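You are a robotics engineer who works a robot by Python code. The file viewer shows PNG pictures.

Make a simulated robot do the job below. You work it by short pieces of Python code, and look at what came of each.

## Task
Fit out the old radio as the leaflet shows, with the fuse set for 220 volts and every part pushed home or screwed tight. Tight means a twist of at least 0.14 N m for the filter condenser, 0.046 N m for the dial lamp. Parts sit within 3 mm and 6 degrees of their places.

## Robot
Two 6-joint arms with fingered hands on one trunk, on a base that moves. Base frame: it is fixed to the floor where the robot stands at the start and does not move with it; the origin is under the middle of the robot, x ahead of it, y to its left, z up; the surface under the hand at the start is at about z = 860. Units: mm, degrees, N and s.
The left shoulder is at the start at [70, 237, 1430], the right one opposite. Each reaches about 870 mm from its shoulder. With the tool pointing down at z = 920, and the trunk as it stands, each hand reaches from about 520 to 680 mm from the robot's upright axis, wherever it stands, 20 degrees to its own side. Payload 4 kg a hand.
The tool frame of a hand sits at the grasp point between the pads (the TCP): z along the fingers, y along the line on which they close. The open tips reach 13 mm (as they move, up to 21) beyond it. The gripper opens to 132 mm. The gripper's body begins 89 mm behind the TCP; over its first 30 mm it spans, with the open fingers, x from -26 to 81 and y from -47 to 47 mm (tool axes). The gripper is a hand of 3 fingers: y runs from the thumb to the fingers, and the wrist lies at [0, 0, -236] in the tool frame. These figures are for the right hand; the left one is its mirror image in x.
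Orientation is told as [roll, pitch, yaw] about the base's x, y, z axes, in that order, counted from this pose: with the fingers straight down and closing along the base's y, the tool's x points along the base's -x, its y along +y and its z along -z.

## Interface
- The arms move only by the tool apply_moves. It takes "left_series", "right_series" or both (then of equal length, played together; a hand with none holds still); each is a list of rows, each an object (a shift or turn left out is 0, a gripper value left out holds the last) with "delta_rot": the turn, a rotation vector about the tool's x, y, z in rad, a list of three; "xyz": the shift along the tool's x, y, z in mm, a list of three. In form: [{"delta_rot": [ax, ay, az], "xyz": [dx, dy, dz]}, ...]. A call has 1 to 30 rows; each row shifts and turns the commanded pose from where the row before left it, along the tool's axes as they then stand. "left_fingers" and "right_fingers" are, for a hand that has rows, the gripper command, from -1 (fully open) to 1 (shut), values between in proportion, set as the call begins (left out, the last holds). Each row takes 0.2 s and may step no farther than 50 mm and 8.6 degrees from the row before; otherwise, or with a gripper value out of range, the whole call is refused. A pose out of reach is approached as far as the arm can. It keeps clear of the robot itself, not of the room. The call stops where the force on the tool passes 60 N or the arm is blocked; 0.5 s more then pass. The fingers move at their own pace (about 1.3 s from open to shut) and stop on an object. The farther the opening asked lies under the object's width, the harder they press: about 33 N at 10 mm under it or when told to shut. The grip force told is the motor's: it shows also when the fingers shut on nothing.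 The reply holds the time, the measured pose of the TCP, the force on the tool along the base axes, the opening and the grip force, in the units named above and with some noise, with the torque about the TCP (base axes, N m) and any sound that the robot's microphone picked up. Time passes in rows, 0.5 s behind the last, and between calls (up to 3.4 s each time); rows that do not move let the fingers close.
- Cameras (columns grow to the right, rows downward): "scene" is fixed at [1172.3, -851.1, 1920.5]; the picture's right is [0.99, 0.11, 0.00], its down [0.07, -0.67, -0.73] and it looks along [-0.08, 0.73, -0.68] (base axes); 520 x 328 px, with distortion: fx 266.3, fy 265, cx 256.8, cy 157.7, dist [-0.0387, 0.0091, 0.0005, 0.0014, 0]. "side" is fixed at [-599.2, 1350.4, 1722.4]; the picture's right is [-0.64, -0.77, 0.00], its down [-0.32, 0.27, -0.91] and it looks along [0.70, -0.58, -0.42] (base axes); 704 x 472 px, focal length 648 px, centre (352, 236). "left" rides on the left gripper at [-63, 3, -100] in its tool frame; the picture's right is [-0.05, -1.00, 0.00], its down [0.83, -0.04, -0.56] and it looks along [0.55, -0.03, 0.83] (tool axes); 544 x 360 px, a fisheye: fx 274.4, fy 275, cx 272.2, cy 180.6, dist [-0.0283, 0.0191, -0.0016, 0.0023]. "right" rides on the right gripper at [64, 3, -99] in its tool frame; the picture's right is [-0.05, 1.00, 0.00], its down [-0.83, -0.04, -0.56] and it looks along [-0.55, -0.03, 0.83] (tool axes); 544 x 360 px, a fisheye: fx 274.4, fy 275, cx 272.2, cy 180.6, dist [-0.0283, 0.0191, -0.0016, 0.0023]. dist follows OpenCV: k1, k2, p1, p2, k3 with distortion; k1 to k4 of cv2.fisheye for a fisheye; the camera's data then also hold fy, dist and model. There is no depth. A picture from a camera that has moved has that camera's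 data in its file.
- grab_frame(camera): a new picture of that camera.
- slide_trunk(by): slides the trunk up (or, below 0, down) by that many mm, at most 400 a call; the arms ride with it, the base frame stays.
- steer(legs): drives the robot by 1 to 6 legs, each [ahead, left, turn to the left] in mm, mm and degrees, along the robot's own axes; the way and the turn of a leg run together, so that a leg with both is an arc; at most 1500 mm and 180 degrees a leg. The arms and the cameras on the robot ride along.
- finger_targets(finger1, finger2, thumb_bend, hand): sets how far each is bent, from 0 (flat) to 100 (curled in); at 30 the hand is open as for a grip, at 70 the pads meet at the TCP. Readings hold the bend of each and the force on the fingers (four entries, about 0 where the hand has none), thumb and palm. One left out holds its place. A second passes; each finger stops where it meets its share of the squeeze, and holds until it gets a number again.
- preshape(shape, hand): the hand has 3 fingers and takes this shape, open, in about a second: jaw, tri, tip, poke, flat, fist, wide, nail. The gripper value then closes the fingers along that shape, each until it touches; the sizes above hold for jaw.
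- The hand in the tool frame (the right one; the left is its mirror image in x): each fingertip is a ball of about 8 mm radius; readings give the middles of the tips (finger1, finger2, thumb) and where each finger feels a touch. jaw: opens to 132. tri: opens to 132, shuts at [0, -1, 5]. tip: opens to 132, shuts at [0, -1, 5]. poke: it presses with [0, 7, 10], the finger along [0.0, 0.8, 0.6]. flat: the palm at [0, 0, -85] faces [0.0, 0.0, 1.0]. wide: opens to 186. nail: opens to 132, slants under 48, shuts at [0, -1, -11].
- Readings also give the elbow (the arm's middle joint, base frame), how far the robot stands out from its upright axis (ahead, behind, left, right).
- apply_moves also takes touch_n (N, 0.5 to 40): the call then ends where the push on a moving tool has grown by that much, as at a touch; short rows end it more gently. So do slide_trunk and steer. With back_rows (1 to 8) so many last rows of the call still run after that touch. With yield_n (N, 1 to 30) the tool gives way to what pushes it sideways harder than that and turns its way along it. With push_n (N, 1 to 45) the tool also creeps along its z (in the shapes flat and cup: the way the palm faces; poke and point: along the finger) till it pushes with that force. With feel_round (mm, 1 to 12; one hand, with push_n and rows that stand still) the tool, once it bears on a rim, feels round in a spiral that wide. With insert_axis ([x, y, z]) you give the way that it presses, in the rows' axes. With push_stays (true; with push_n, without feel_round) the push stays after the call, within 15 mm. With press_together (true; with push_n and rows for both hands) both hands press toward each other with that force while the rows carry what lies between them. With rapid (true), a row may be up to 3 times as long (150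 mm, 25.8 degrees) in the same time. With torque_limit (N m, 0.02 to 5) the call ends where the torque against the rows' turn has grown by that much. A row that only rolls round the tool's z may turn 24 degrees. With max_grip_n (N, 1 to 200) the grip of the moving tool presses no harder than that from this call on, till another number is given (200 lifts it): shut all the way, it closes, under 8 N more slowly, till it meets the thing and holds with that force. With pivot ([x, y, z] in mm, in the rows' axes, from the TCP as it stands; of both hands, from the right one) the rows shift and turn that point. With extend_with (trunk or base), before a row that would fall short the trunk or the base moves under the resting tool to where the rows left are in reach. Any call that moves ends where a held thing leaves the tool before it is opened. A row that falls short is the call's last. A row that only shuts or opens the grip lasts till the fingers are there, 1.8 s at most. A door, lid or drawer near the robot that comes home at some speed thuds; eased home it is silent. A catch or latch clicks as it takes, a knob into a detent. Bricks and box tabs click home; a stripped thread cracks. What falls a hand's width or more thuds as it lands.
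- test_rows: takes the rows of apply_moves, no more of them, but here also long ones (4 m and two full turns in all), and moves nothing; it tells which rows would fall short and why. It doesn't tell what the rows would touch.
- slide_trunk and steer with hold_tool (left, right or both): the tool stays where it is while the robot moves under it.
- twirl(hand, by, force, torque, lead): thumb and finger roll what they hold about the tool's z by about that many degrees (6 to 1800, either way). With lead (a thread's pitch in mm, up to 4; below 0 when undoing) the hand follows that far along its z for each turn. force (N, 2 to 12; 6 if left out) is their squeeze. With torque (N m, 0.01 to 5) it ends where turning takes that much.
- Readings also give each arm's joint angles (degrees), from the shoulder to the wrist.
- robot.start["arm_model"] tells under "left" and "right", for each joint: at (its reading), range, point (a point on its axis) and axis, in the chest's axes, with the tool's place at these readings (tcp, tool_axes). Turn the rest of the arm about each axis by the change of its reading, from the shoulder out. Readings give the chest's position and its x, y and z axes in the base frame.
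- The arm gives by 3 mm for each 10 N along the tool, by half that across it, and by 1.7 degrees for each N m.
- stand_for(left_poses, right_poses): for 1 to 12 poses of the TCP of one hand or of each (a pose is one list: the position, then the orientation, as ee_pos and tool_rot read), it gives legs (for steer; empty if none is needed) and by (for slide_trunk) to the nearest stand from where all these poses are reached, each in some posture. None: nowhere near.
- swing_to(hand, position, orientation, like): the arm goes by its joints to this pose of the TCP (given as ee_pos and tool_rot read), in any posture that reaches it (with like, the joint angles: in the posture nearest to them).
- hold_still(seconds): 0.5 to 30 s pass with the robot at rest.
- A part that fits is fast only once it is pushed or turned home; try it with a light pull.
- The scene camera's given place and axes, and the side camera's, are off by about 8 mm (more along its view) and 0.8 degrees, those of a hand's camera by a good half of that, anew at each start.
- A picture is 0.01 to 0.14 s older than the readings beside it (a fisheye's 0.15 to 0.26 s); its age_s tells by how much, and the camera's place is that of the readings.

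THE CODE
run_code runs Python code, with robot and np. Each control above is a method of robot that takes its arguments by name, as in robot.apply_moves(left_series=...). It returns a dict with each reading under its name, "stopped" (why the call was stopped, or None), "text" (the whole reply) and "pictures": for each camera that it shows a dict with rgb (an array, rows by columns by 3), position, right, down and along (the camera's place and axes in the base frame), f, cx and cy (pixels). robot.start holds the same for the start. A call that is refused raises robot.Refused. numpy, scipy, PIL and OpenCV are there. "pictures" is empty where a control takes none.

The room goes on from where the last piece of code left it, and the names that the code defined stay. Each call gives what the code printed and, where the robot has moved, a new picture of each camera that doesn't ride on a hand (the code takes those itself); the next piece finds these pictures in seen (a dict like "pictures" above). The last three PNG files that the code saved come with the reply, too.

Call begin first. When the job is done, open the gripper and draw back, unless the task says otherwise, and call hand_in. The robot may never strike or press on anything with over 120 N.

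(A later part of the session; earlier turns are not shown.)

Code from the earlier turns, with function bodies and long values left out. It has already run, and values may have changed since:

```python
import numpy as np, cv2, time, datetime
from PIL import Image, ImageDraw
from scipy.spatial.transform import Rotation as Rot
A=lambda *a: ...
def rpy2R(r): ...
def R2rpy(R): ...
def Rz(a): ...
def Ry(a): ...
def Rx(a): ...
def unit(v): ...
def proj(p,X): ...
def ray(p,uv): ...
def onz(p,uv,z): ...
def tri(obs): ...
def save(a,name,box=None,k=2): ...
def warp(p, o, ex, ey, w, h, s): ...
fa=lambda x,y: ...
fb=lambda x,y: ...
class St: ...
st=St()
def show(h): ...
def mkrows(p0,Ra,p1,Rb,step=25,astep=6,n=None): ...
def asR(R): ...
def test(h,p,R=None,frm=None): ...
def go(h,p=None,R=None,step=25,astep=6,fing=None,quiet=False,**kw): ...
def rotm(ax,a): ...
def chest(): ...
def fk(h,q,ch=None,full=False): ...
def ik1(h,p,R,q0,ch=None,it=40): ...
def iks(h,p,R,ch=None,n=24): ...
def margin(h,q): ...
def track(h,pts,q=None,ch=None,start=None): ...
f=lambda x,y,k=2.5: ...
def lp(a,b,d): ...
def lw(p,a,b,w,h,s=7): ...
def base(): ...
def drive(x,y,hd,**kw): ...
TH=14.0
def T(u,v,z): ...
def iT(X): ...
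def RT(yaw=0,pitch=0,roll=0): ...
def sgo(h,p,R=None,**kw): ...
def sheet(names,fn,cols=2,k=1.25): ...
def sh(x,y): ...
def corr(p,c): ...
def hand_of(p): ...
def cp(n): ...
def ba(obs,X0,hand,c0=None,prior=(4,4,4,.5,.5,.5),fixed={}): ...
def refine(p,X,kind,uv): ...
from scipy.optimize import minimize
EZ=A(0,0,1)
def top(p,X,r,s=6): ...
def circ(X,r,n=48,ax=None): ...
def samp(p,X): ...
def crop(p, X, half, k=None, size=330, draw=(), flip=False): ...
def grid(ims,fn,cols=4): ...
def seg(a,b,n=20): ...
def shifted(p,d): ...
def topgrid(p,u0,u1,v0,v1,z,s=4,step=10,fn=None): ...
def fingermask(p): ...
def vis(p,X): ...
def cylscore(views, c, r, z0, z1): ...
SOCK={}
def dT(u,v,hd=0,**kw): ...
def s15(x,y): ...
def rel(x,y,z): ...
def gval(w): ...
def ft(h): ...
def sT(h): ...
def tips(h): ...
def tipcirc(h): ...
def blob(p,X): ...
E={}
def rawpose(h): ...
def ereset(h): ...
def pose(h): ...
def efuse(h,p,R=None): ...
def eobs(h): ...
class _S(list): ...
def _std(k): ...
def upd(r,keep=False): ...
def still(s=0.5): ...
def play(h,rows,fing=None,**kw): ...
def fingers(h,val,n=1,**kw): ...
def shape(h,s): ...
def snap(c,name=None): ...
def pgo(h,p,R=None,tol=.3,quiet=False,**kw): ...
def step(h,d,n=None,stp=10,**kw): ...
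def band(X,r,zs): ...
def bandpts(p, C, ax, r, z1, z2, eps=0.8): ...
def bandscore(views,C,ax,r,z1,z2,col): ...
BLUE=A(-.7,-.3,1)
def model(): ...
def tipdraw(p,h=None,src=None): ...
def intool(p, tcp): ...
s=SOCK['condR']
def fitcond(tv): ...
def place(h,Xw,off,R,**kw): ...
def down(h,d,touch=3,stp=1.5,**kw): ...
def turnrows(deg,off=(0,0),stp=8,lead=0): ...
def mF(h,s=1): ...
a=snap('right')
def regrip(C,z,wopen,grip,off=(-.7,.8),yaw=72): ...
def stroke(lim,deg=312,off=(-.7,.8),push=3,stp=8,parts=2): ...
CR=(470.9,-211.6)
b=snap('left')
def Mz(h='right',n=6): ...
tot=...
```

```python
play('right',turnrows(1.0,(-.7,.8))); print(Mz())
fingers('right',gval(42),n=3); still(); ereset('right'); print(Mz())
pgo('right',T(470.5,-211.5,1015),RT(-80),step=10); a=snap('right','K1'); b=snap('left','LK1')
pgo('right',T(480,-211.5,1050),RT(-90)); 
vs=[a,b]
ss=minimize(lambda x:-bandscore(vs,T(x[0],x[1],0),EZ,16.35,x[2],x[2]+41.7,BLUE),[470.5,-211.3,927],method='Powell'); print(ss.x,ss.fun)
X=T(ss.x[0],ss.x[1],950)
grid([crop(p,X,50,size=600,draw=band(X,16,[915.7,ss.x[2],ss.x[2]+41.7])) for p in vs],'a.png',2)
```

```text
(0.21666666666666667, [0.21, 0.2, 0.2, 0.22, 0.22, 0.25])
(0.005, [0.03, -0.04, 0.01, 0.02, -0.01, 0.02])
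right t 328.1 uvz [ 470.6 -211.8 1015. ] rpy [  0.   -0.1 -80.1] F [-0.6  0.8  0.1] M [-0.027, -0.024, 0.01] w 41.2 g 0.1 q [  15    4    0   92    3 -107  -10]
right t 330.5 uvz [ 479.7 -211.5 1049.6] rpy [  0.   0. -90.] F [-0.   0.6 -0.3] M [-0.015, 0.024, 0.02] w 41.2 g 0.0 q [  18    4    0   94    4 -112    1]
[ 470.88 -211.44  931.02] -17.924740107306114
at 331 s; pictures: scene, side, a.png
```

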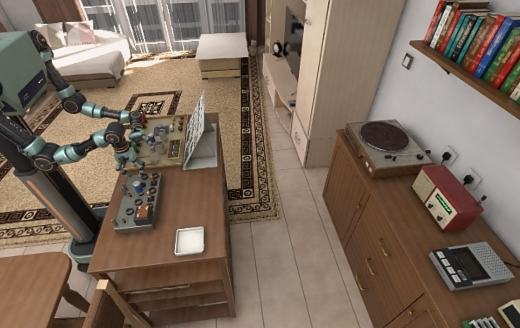

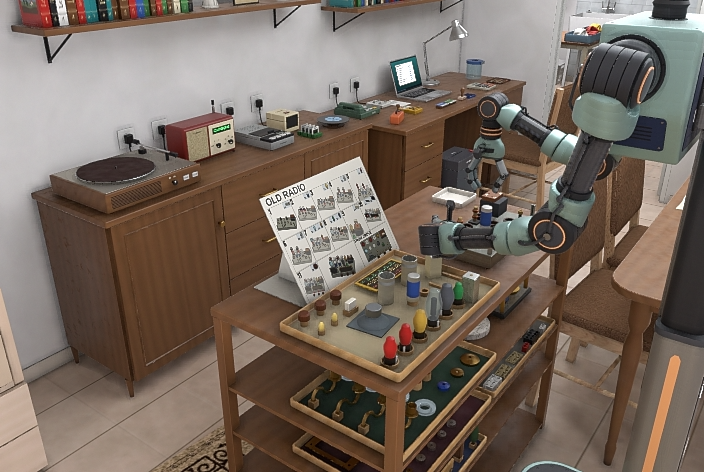

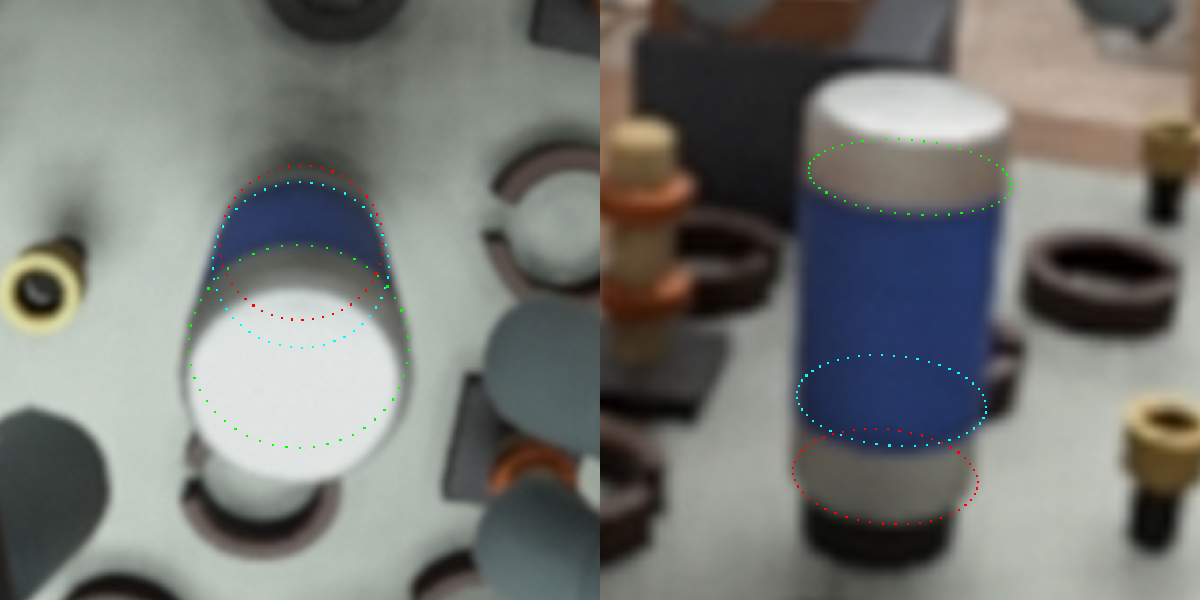

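```python
def relT(x,y,z):
    b=base(); return A(b[0],b[1],0)+Rz(b[2])@A(x,y,z)
def lift_left(): pgo('left',relT(450,20,1070),RT(-78,-82),quiet=True)
lift_left(); dT(-25,500); still()
pgo('right',T(459.6,217.7,1000),RT(-90),quiet=True); pgo('right',T(459.6,217.7,968),RT(-90))
a=snap('right','g4'); b=snap('left','Lg4')
ss=minimize(lambda x:-bandscore([a],T(x[0],x[1],0),EZ,16.35,893.2,935,BLUE),[460.2,217.7],method='Powell'); print(ss.x,ss.fun)
X=T(ss.x[0],ss.x[1],930)
grid([crop(p,X,50,size=600,draw=band(X,16.3,[893.2,935])) for p in (a,b)],'a.png',2)
```

```text
base [-147.3  473.    14.2]
base uv [-28.5  494.58]
right t 341.8 uvz [459.4 217.5 968. ] rpy [  0.   0. -90.] F [-0.3  0.4 -0.1] M [0.005, -0.022, -0.03] w 41.2 g 0.1 q [ 12   7   0  86   7 -98   0]
[461.81 218.43] -30.791050483440525
at 342 s; pictures: scene, side, a.png
```

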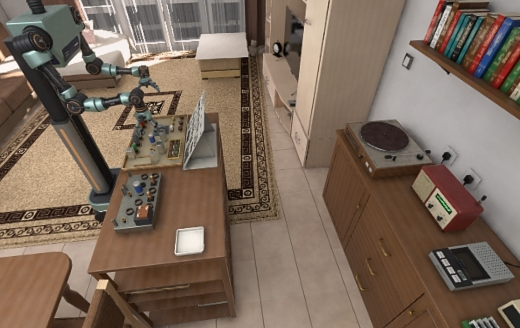

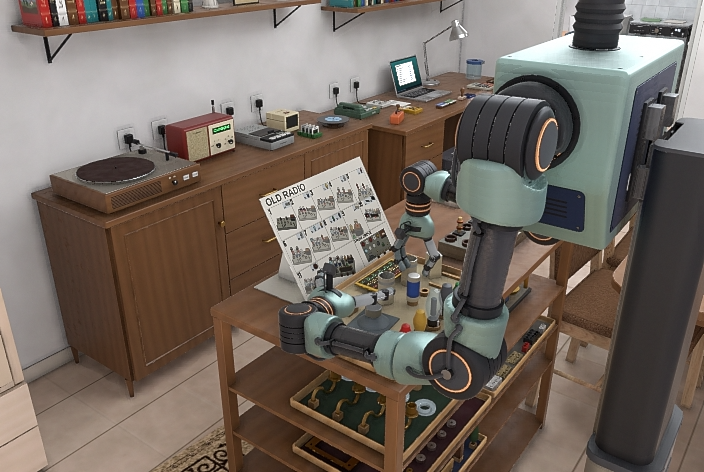

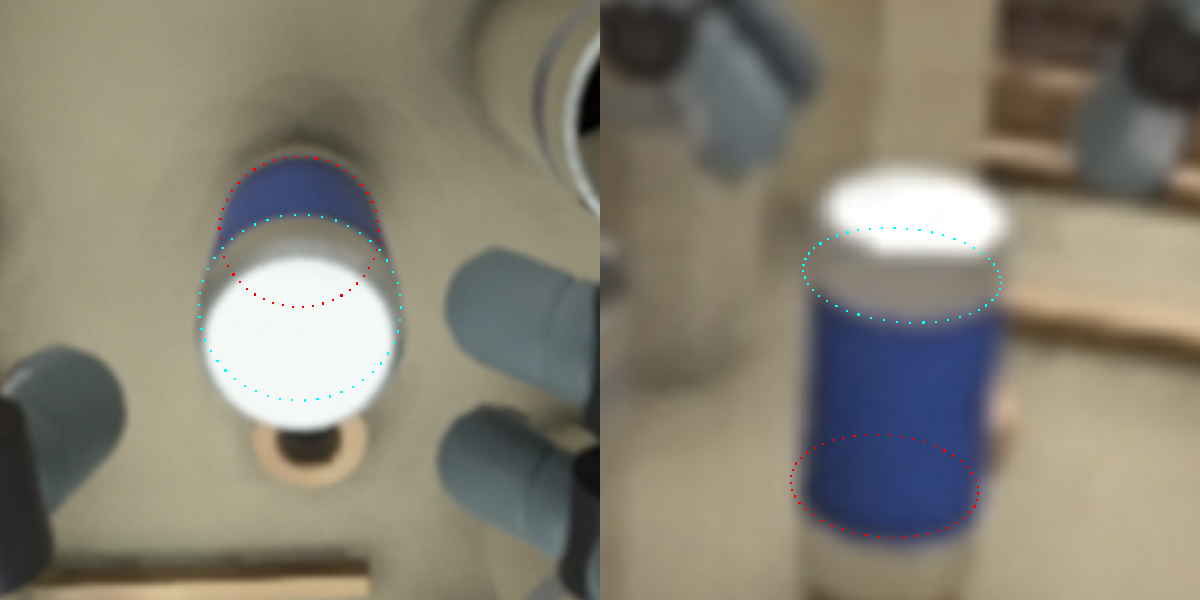

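```python
def fix(h,d,vp=.03):
    E[h]['p']=E[h]['p']+A(d); E[h]['vp']=vp
fix('right',T(460.2-ss.x[0],217.7-ss.x[1],0))
pgo('right',T(459.3,217.7,965),RT(-90),quiet=True)
pgo('right',T(459.3,217.7,943),RT(-90),step=8)
fingers('right',1,n=3,max_grip_n=20); still(1.5); sT('right'); ft('right')
step('right',(0,0,6),stp=2); still(); sT('right')
step('right',(0,0,64),stp=8); pgo('right',T(480,210,1052),RT(-90)); ft('right')
dT(-30,100); still()
s=SOCK['condL']; tv=[]
pgo('left',T(450,20,1005),RT(-80,-75))
pgo('right',T(s[0],s[1]+3,1052),RT(-90))
for yaw in (-90,0,72):
    pgo('right',T(s[0],s[1],1015),RT(yaw),quiet=True); a=snap('right'); b=snap('left'); tcp=pose('right')
    tv+=[intool(b,tcp)]
tv+=[intool(a,tcp)]
x,(C,ax),sc_=fitcond(tv); print(x,sc_)
dr=[np.vstack([circ(C+ax*z,16,32,ax) for z in(x[4]-13,x[4]+55)]),circ(C+ax*(x[4]+64),7,16,ax)]
grid([crop(p,A(0,0,35),55,size=400,draw=dr) for p in tv],'a.png',4); sT('right')
Image.fromarray(crop(a,T(470,-157,915),90,size=900,draw=[model()])).save('b.png')
```

```text
right t 344.5 uvz [459.4 217.8 943.2] rpy [  0.   0. -90.] F [-0.6 -0.4 -0.1] M [0.007, 0.029, -0.01] w 41.2 g 0.1 q [ 13   6   0  81   6 -94   0]
right t 347.5 uvz [459.4 217.8 943.2] rpy [  0.   0. -90.] F [ 0.9 -1.5 -0.2] M [0.01, -0.002, 0.01] w 23.5 g 19.2 q [ 13   6   0  81   6 -94   0]
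 w 23.5 g 19.2 tips [[12.8, 20.1, 4.7], [-11.5, 19.6, 5.1], [-0.2, -19.8, 3.5]] ff [8.9, 10.4, 0.0, 0.1, 18.8, 0.0] {'right_touch': [[9.2, 14.8, 4.7], [-9.3, 15.6, 4.7], [-1.2, -13.8, 3.5]]}
right t 348.9 uvz [459.8 217.7 949.2] rpy [  0.   0. -90.] F [ 0.2 -0.1 -0.8] M [-0.017, -0.027, 0.01] w 23.5 g 19.6 q [ 13   6   0  82   6 -95   0]
right t 352.8 uvz [ 480.1  210.  1052.1] rpy [  0.   0. -90.] F [-0.1  0.  -0.3] M [0.019, -0.005, -0.01] w 23.6 g 20.0 q [  19    8    0   92    9 -111    1]
 w 23.6 g 20.0 tips [[11.5, 18.3, 4.8], [-11.5, 19.6, 5.1], [-0.2, -19.8, 3.5]] ff [8.6, 10.3, 0.1, 0.0, 18.2, 0.0] {'right_touch': [[8.8, 15.4, 5.0], [-8.2, 15.5, 5.2], [-0.5, -14.0, 4.4]]}
base [-57.   92.2  13.6]
base uv [-33.   103.25]
left t 359.7 uvz [ 450.4   19.7 1005.1] rpy [  0. -75. -80.] F [ 0.9 -0.3  0.3] M [0.015, -0.024, 0.04] w 131.6 g 0.1 q [  8 -10   0  65  70 -73 -14]
right t 362.5 uvz [ 470.8 -154.2 1051.9] rpy [  0.   0. -90.] F [-0.3 -0.5 -0.1] M [-0.01, -0.039, -0.02] w 23.2 g 19.9 q [  18    0    0   95   -1 -113    0]
[-0.3   1.76  0.13 -1.72  8.16] -18.149355132826443
right t 372.6 uvz [ 470.2 -157.  1015. ] rpy [ 0.  0. 72.] F [-0.  -0.1 -0.8] M [-0.005, -0.019, 0.01] w 23.2 g 20.1 q [  16    1    0   91    0 -107 -162]
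at 373 s; pictures: scene, side, a.png, b.png
```

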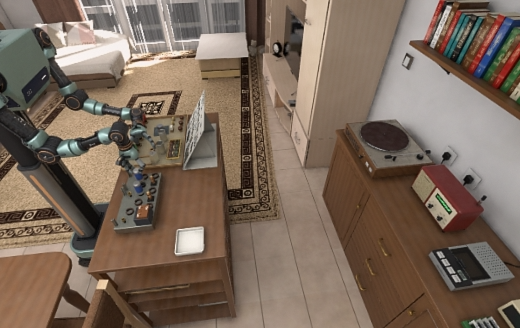

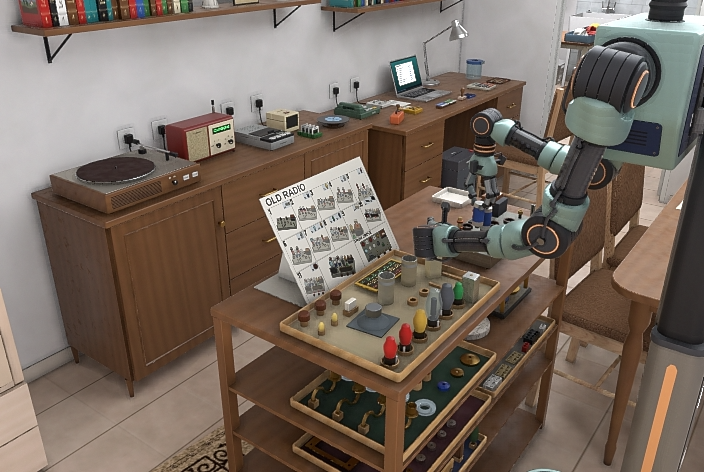

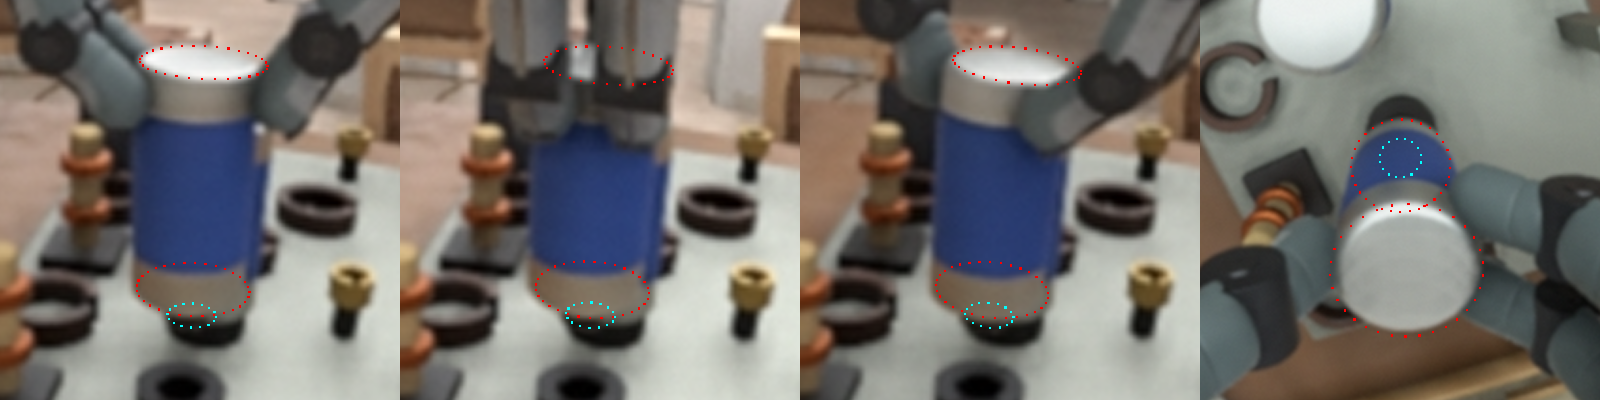

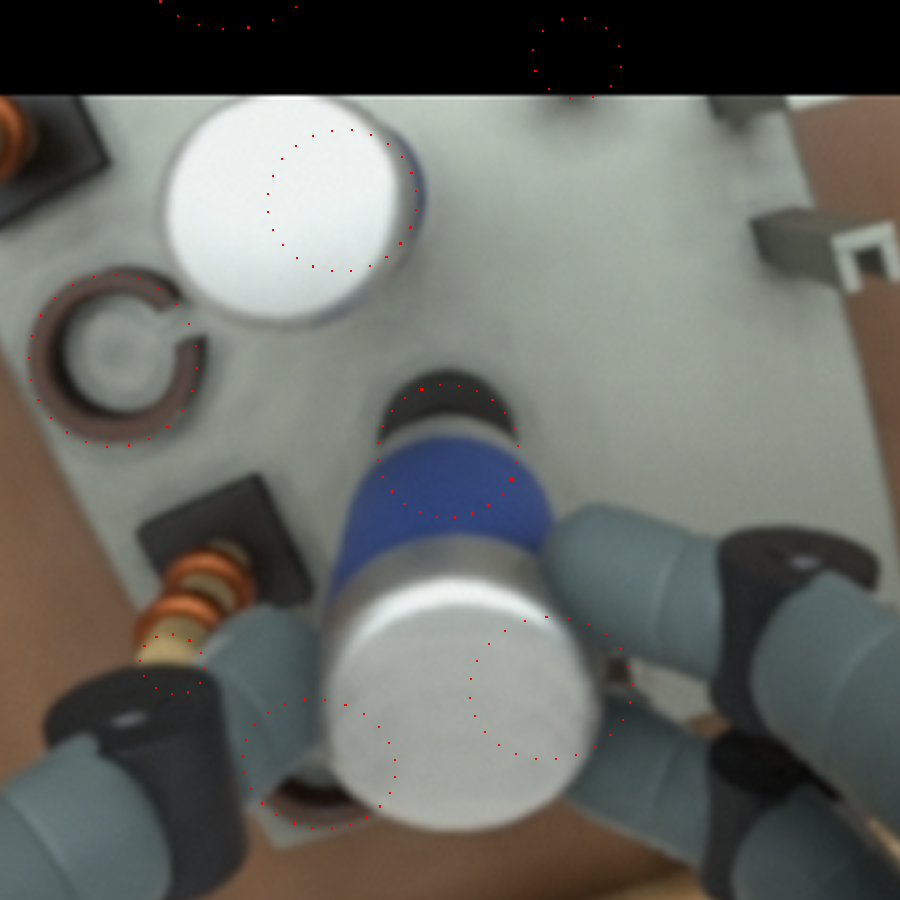

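```python
def Ralign(ax,R):
    # tilt the tool so that the held axis ax (tool frame) points straight down
    w=R@unit(ax); v=np.cross(w,A(0,0,-1)); return Rot.from_rotvec(v).as_matrix()@R
CL=(470.8,-157.3)
pgo('right',T(s[0],s[1],1015),RT(-38),quiet=True)
R=Ralign(ax,RT(-38)); tipo=C+ax*71.5
place('right',T(*CL,921),tipo,R,step=8)
r=down('right',12,3,1)
b=snap('left'); a=snap('right')
grid([crop(b,T(*CL,950),60,size=600,draw=[circ(T(*CL,915.7),14)]),crop(a,T(*CL,935),60,size=600,draw=[circ(T(*CL,915.7),14)])],'a.png',2)
```

```text
right t 379.2 uvz [ 469.5 -158.5  992.2] rpy [  1.6  -0.1 -38. ] F [ 0.3 -0.8 -0.3] M [-0.01, 0.002, -0.01] w 23.2 g 20.5 q [  14    2    0   89    2 -103  -52]
STOPPED: stopped in row 8 (right hand): the force on the tool changed by as much as was asked; the commanded pose now lies on the row's line, as far along as the tool got
  !! stopped in row 8 (right hand): the force on the tool changed by as much as was asked; the commanded pose now lies on the row's line, as far along as the tool got
right t 382.3 uvz [ 469.7 -159.4  988.3] rpy [  1.5   0.1 -38.2] F [-0.9  2.3 -1.1] M [-0.017, 0.056, -0.03] w 23.2 g 20.2 q [  14    2    0   88    2 -102  -52]
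  meanF [-1.24  1.08 -1.28]
at 382 s; pictures: scene, side, a.png
```

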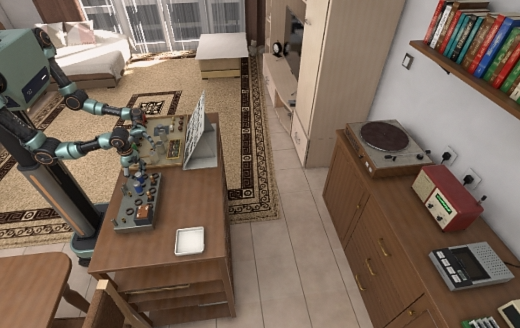

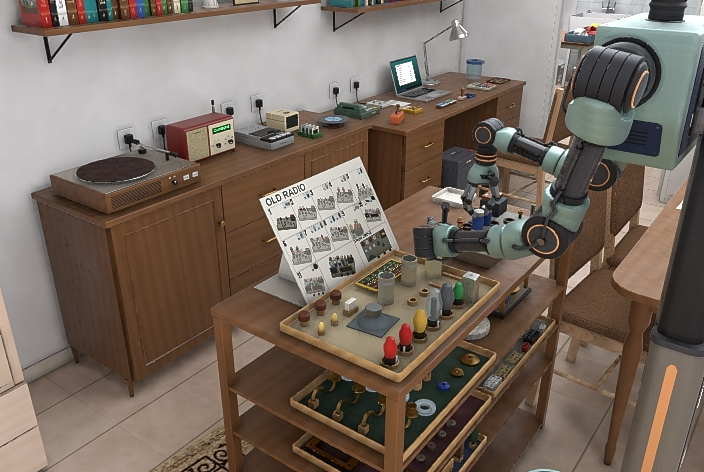

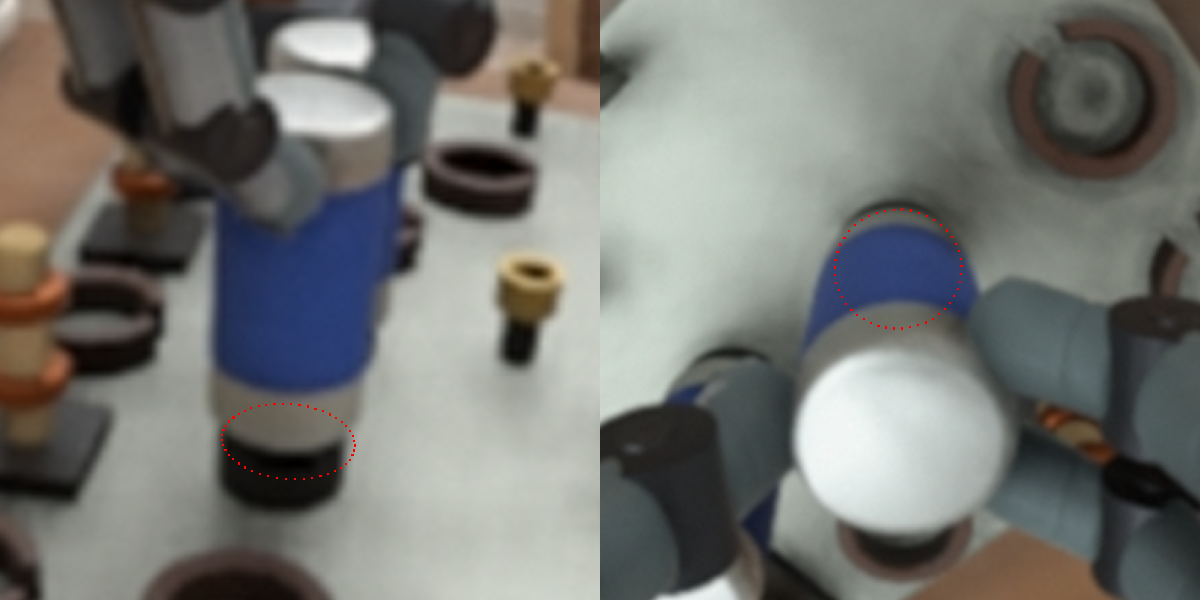

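```python
def turnW(h,Cw,deg,stp=8,lead=0,**kw):
    p,R=pose(h); n=int(np.ceil(abs(deg)/stp)); rows=[]; Q=Rz(-deg/n); Cw=A(Cw[0],Cw[1],0)
    for i in range(n):
        p2=Cw+Q@(p-Cw)-A(0,0,lead*deg/n/360); R2=Q@R; rows+=mkrows(p,R,p2,R2,n=1); p,R=p2,R2
    return play(h,rows,**kw)
def yawof(h='right'):
    y=R2rpy(Rz(-TH)@pose(h)[1])[2]; return y-360 if y>88 else y
tp,tR=pose('right'); Cw=tp+tR@C
r=turnW('right',Cw,92,push_n=3,torque_limit=.1); sT('right'); mF('right')
def regrip2(Cuv,z,wopen,grip,yaw,off=(-.5,1.0)):
    fingers('right',gval(wopen),n=2)
    R=RT(yawof()); go('right',T(*Cuv,z)-R@A(*off,0),R,quiet=True)
    place('right',T(*Cuv,z),(*off,0),RT(yaw),quiet=True)
    fingers('right',1,n=3,max_grip_n=grip); still(1.5)
tot=92; z=988
for k in range(3):
    regrip2(CL,z-tot/360*2.5,37,20,-38); F0=iT(st.r['right_mean force'])
    r=turnW('right',T(*CL,0),92,lead=2.5,torque_limit=.1); tot+=92; still(.6); print(tot,F0,iT(st.r['right_mean force']),st.r['right_moment'],iT(pose('right')[0]))
    if r['stopped']: break
b=snap('left'); a=snap('right')
grid([crop(b,T(*CL,950),60,size=600,draw=[circ(T(*CL,915.7),14)]),crop(a,T(*CL,935),60,size=600,draw=[circ(T(*CL,915.7),14)])],'a.png',2)
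```

```text
right t 385.1 uvz [ 470.4 -155.8  987.1] rpy [   1.5   -0.1 -130. ] F [-0.8 -0.9  0.9] M [0.01, -0.002, 0.04] w 23.2 g 20.3 q [  14    0    0   88   -2 -101   40]
  mean F [-0.43 -0.52  1.3 ] {}
184 [-0.49 -0.21 -0.12] [1.93 0.19 1.25] [-0.02, -0.07, 0.03] [ 470.81 -156.17  986.51]
276 [-0.49 -0.69 -0.45] [-0.19 -3.28  0.02] [-0.01, -0.02, 0.05] [ 469.65 -156.32  986.63]
368 [-2.07 -0.59  0.21] [ 2.12  1.24 -0.1 ] [0.02, -0.01, 0.03] [ 470.33 -156.85  985.62]
at 425 s; pictures: scene, side, a.png
```

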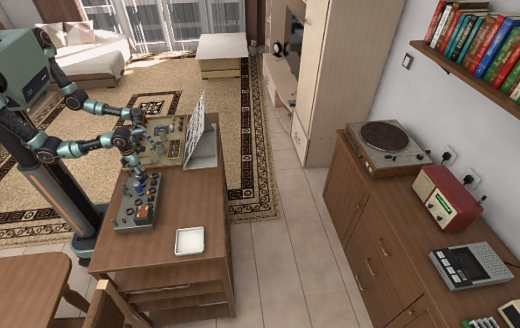

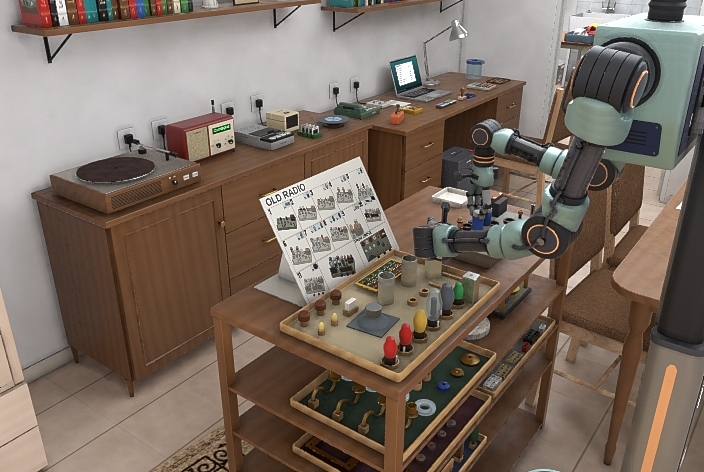

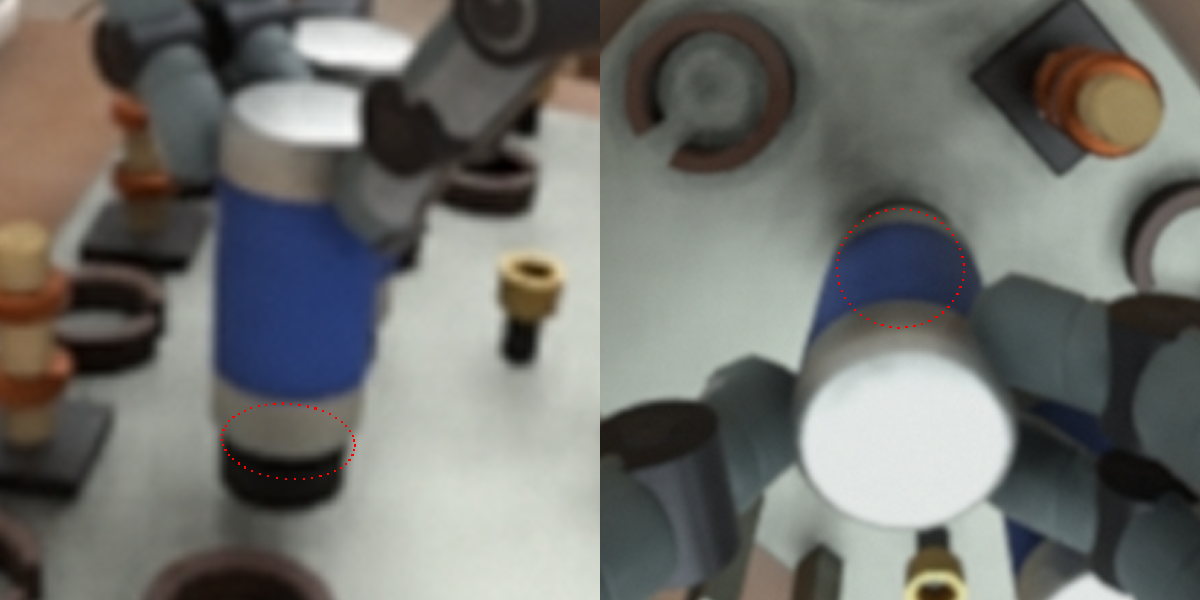

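```python
for k in range(11):
    regrip2(CL,z-tot/360*2.3,37,20,-38); F0=iT(st.r['right_mean force'])
    r=turnW('right',T(*CL,0),92,stp=8 if tot<700 else 3.1,lead=2.3,torque_limit=.08); tot+=92; still(.6); print(tot,F0,iT(st.r['right_mean force']),st.r['right_moment'],iT(pose('right')[0]),yawof())
    if r['stopped']: break
print(Mz())
b=snap('left'); a=snap('right')
grid([crop(b,T(*CL,950),60,size=600,draw=[circ(T(*CL,915.7),14)]),crop(a,T(*CL,935),60,size=600,draw=[circ(T(*CL,915.7),14)])],'a.png',2)
```

```text
460 [-0.4  -0.48  0.35] [-2.35  1.4  -0.18] [0.02, 0.04, 0.01] [ 470.55 -156.92  984.53] -130.09118267522112
552 [-0.75 -0.89  0.08] [-0.73  2.05 -0.19] [0.01, -0.04, 0.01] [ 471.09 -156.02  983.84] -130.13727236287593
644 [-1.18 -1.54 -0.09] [ 1.72 -1.38  0.12] [-0.02, -0.06, 0.04] [ 470.39 -155.58  982.89] -129.99995955376812
736 [1.37 0.91 0.03] [ 4.62  1.46 -0.23] [-0.04, -0.12, 0.01] [ 470.87 -157.    982.98] -130.03014431000943
828 [-0.88 -0.26  0.22] [ 3.46  0.3  -0.38] [-0.04, 0.0, 0.03] [ 470.41 -155.83  982.61] -130.04390630269785
920 [-0.57 -0.27 -0.1 ] [-0.86 -1.05 -0.26] [0.01, 0.04, 0.03] [ 471.31 -155.43  981.73] -130.01566913653943
1012 [-1.68 -1.09 -0.04] [ 2.78 -0.68 -0.52] [-0.04, -0.04, 0.04] [ 470.96 -155.34  981.8 ] -129.96659302420545
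STOPPED: stopped in row 18 (right hand): the torque grew by the amount asked; the commanded pose is now the measured one
  !! stopped in row 18 (right hand): the torque grew by the amount asked; the commanded pose is now the measured one
1104 [-1.39 -1.31  0.08] [ 2.82  1.55 -0.08] [-0.02, -0.03, 0.04] [ 468.71 -156.33  981.79] -89.69999999999999
(0.01, [0.01, 0.01, 0.0, -0.01, 0.0, 0.05])
at 540 s; pictures: scene, side, a.png
```

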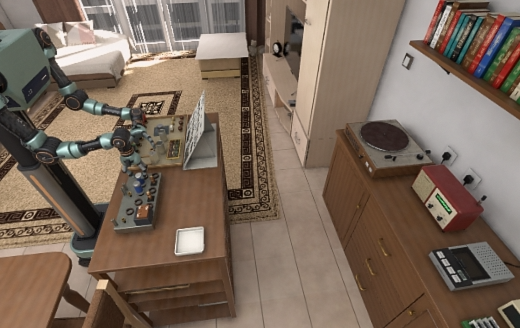

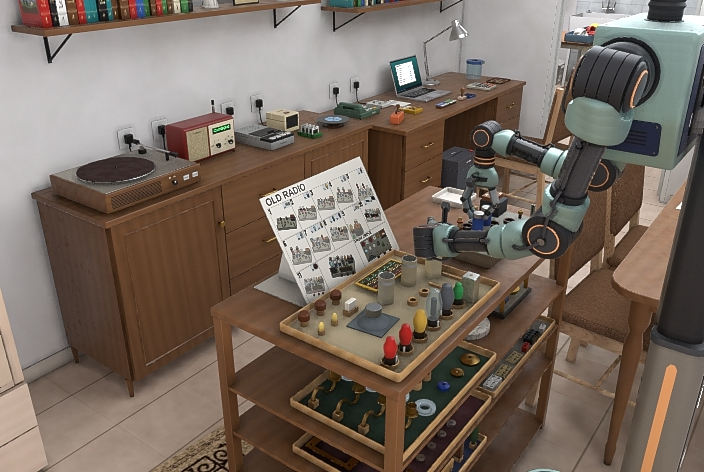

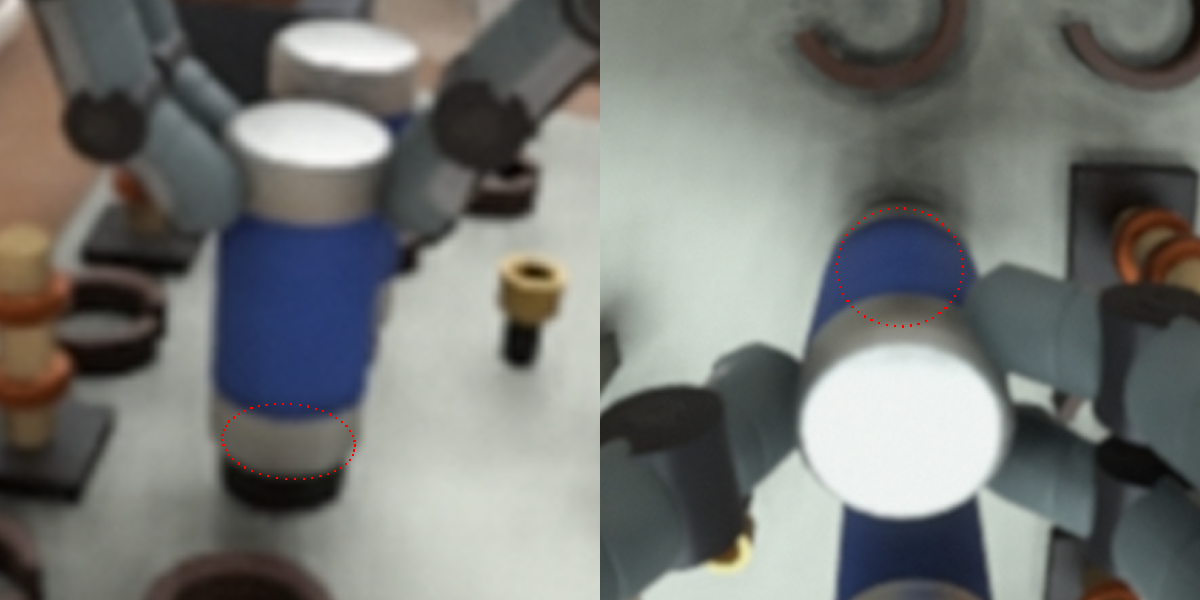

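```python
tp,tR=pose('right'); Cw=tp+tR@A(-.5,1,0); t=0
for i in range(25):
    tp,tR=pose('right'); turnW('right',tp+tR@A(-.5,1,0),1.5); t+=1.5; m,v=Mz(n=5); print(t,round(m,3),v)
    if m>.195: break
```

```text
1.5 0.106 [0.09, 0.14, 0.11, 0.12, 0.07]
3.0 0.126 [0.14, 0.13, 0.12, 0.13, 0.11]
4.5 0.136 [0.16, 0.11, 0.17, 0.14, 0.1]
6.0 0.156 [0.15, 0.17, 0.14, 0.17, 0.15]
7.5 0.154 [0.15, 0.2, 0.14, 0.15, 0.13]
9.0 0.168 [0.18, 0.14, 0.18, 0.15, 0.19]
10.5 0.198 [0.2, 0.21, 0.18, 0.19, 0.21]
at 561 s; pictures: scene, side
```

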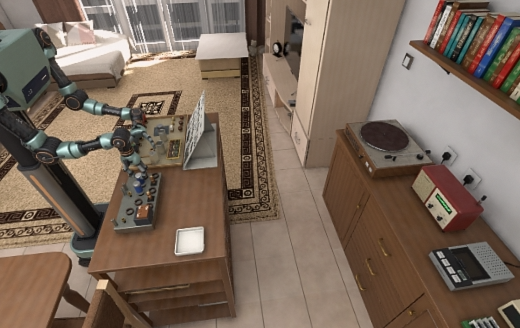

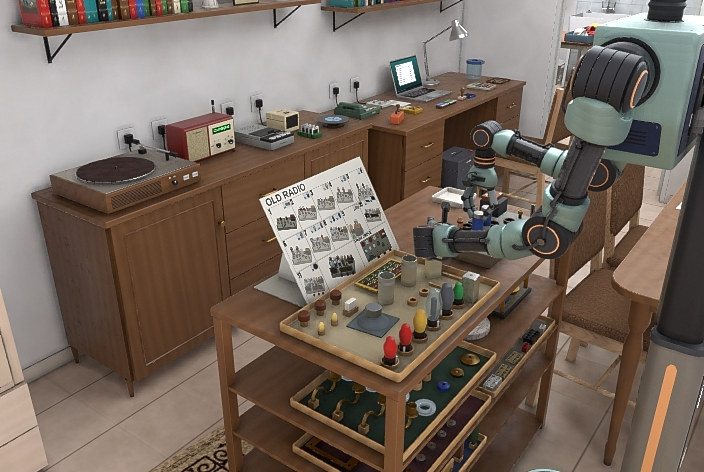

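```python
tp,tR=pose('right'); turnW('right',tp+tR@A(-.5,1,0),1.5); print(Mz(n=8))
fingers('right',gval(40),n=3); still()
pgo('right',T(*CL,1020),RT(-95),step=10); a=snap('right','K2'); b=snap('left','LK2')
ss=minimize(lambda x:-bandscore([a,b],T(x[0],x[1],0),EZ,16.35,x[2],x[2]+41.7,BLUE),[470.5,-157.3,931],method='Powell'); print(ss.x,ss.fun)
pgo('right',T(490,-180,1055),RT(-90)); fingers('right',-1)
lift_left(); dT(10,700); still(); sT('right')
views=[(560,420,1030,-90,0),(540,420,1010,0,0),(600,380,1010,0,0),(600,460,1000,0,0),(430,420,1030,0,0),(430,330,1030,0,0),(470,400,1030,-179,0),(560,400,1030,-179,0)]
pts=[(T(*v[:3]),RT(*v[3:])) for v in views]
for i in range(len(pts)): print(track('right',pts[:i+1]))
sT('left')
```

```text
(0.21375, [0.22, 0.24, 0.2, 0.23, 0.21, 0.2, 0.2, 0.21])
right t 570.4 uvz [ 470.6 -157.6 1020.1] rpy [  0.   0. -95.] F [-1.   0.4  0. ] M [-0.005, 0.022, 0.0] w 39.0 g 0.0 q [  16    1    0   92    0 -108    5]
[ 471.41 -157.12  932.58] -19.438316644471264
right t 571.9 uvz [ 489.8 -179.8 1055.1] rpy [  0.   0. -90.] F [ 0.  -0.6  0.5] M [0.015, 0.017, -0.02] w 39.0 g 0.2 q [  21    4    0   91    4 -112    0]
base [-171.5  700.6   15.2]
base uv [  3.08 721.28]
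right t 580.2 uvz [ 527.3  451.6 1055.9] rpy [ -0.1   0.1 -88.9] F [ 0.2  0.  -1.3] M [0.012, 0.007, 0.01] w 131.5 g 0.1 q [  21    7    0   90    7 -111    0]
(array([  27.,   12.,    0.,   74.,   11., -102.,   -2.]), np.float64(8.4), np.float64(0.0))
(array([  23.,   12.,    0.,   77.,   12., -100.,  -91.]), np.float64(8.4), np.float64(0.1))
(array([ 37.,  14.,   0.,  54.,  12., -92., -97.]), np.float64(8.4), np.float64(0.1))
(array([ 35.,   5.,   0.,  57.,   5., -93., -91.]), np.float64(8.4), np.float64(0.1))
(array([   3.,   19.,    0.,  106.,   20., -108.,  -83.]), np.float64(6.8), np.float64(0.1))
(array([  1.,  36.,   0., 100.,  37., -99., -83.]), np.float64(6.8), np.float64(0.1))
(array([  10.,   19.,    0.,   97.,   21., -106.,   93.]), np.float64(6.8), np.float64(0.1))
(array([  27.,   14.,    0.,   73.,   13., -101.,   86.]), np.float64(6.8), np.float64(0.1))
left t 580.2 uvz [ 450.3  747.9 1069.7] rpy [  0.4 -82.  -77.2] F [-0.5  0.2 -1.3] M [-0.019, -0.036, 0.02] w 131.6 g 0.1 q [ -2   2   0  85  85 -78  -6]
at 580 s; pictures: scene, side
```

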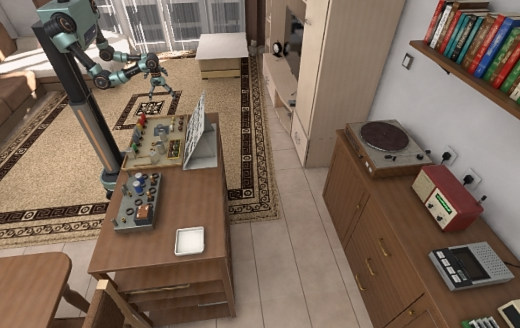

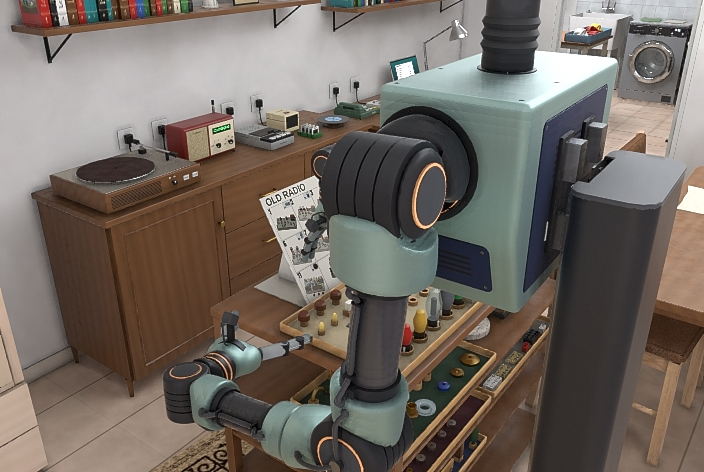

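```python
for i,v in enumerate(views):
    pgo('right',T(*v[:3]),RT(*v[3:]),quiet=True); snap('right','U%d'%(i+1))
pgo('right',T(520,350,1040),RT(-90),quiet=True)
pgo('left',T(520,600,960),RT(-85,-85)); b=snap('left','LU1'); save(b,'c.png',k=2.5)
sheet(['U%d'%i for i in range(1,5)],'a.png',k=1.5); sheet(['U%d'%i for i in range(5,9)],'b.png',k=1.5)
```

```text
NOT REACHED by model (array([ 37., -12.,   0.,   5.,  88., -67., -46.]), np.float64(3.5), np.float64(45.8))
Traceback (most recent call last):
  File "code53", line 5, in <module>
    pgo('left',T(520,600,960),RT(-85,-85)); b=snap('left','LU1'); save(b,'c.png',k=2.5)
    ~~~^^^^^^^^^^^^^^^^^^^^^^^^^^^^^^^^^^^
RuntimeError: reach
at 610 s; pictures: scene, side
```

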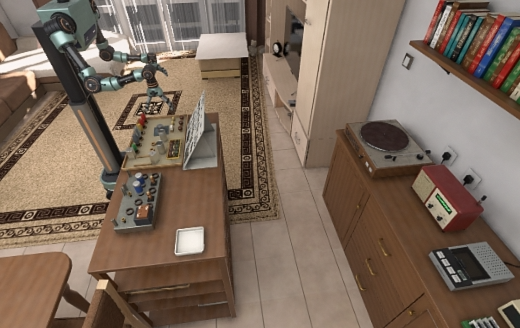

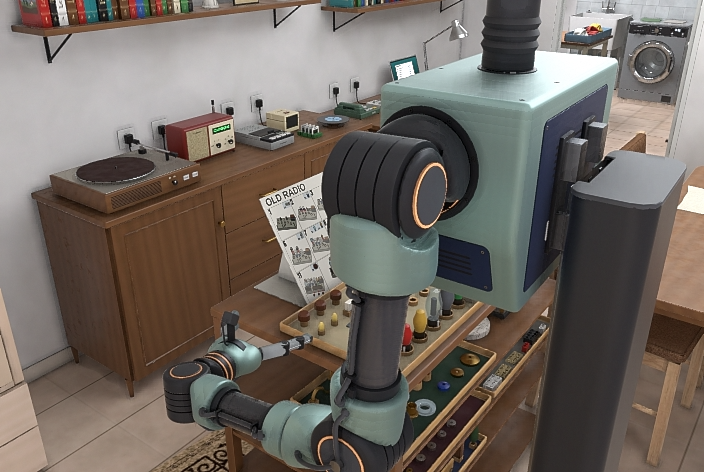

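```python
pgo('left',T(480,600,960),RT(-72,-80)); b=snap('left','LU1'); save(b,'c.png',k=2.5)
sheet(['U%d'%i for i in range(1,5)],'a.png',k=1.5); sheet(['U%d'%i for i in range(5,9)],'b.png',k=1.5)
```

```text
!! left hand out of reach, approached as far as the arm can: row 5 (row 5: the arm would meet the robot's body; short by 4.0 mm and 0.0 degrees)
  !! left hand out of reach, approached as far as the arm can: row 1 (row 1: the arm would meet the robot's body; short by 25.0 mm and 1.0 degrees)
  !! left hand out of reach, approached as far as the arm can: row 1 (row 1: the arm would meet the robot's body; short by 25.0 mm and 1.0 degrees)
left t 612.4 uvz [ 467.1  658.1 1003.3] rpy [  1.2 -80.8 -75.1] F [-0.2  0.9 -0.5] M [0.0, 0.0, -0.02] w 131.6 g 0.1 q [  3 -10   0  66  77 -69 -19]
at 612 s; pictures: scene, side, c.png, a.png, b.png
```

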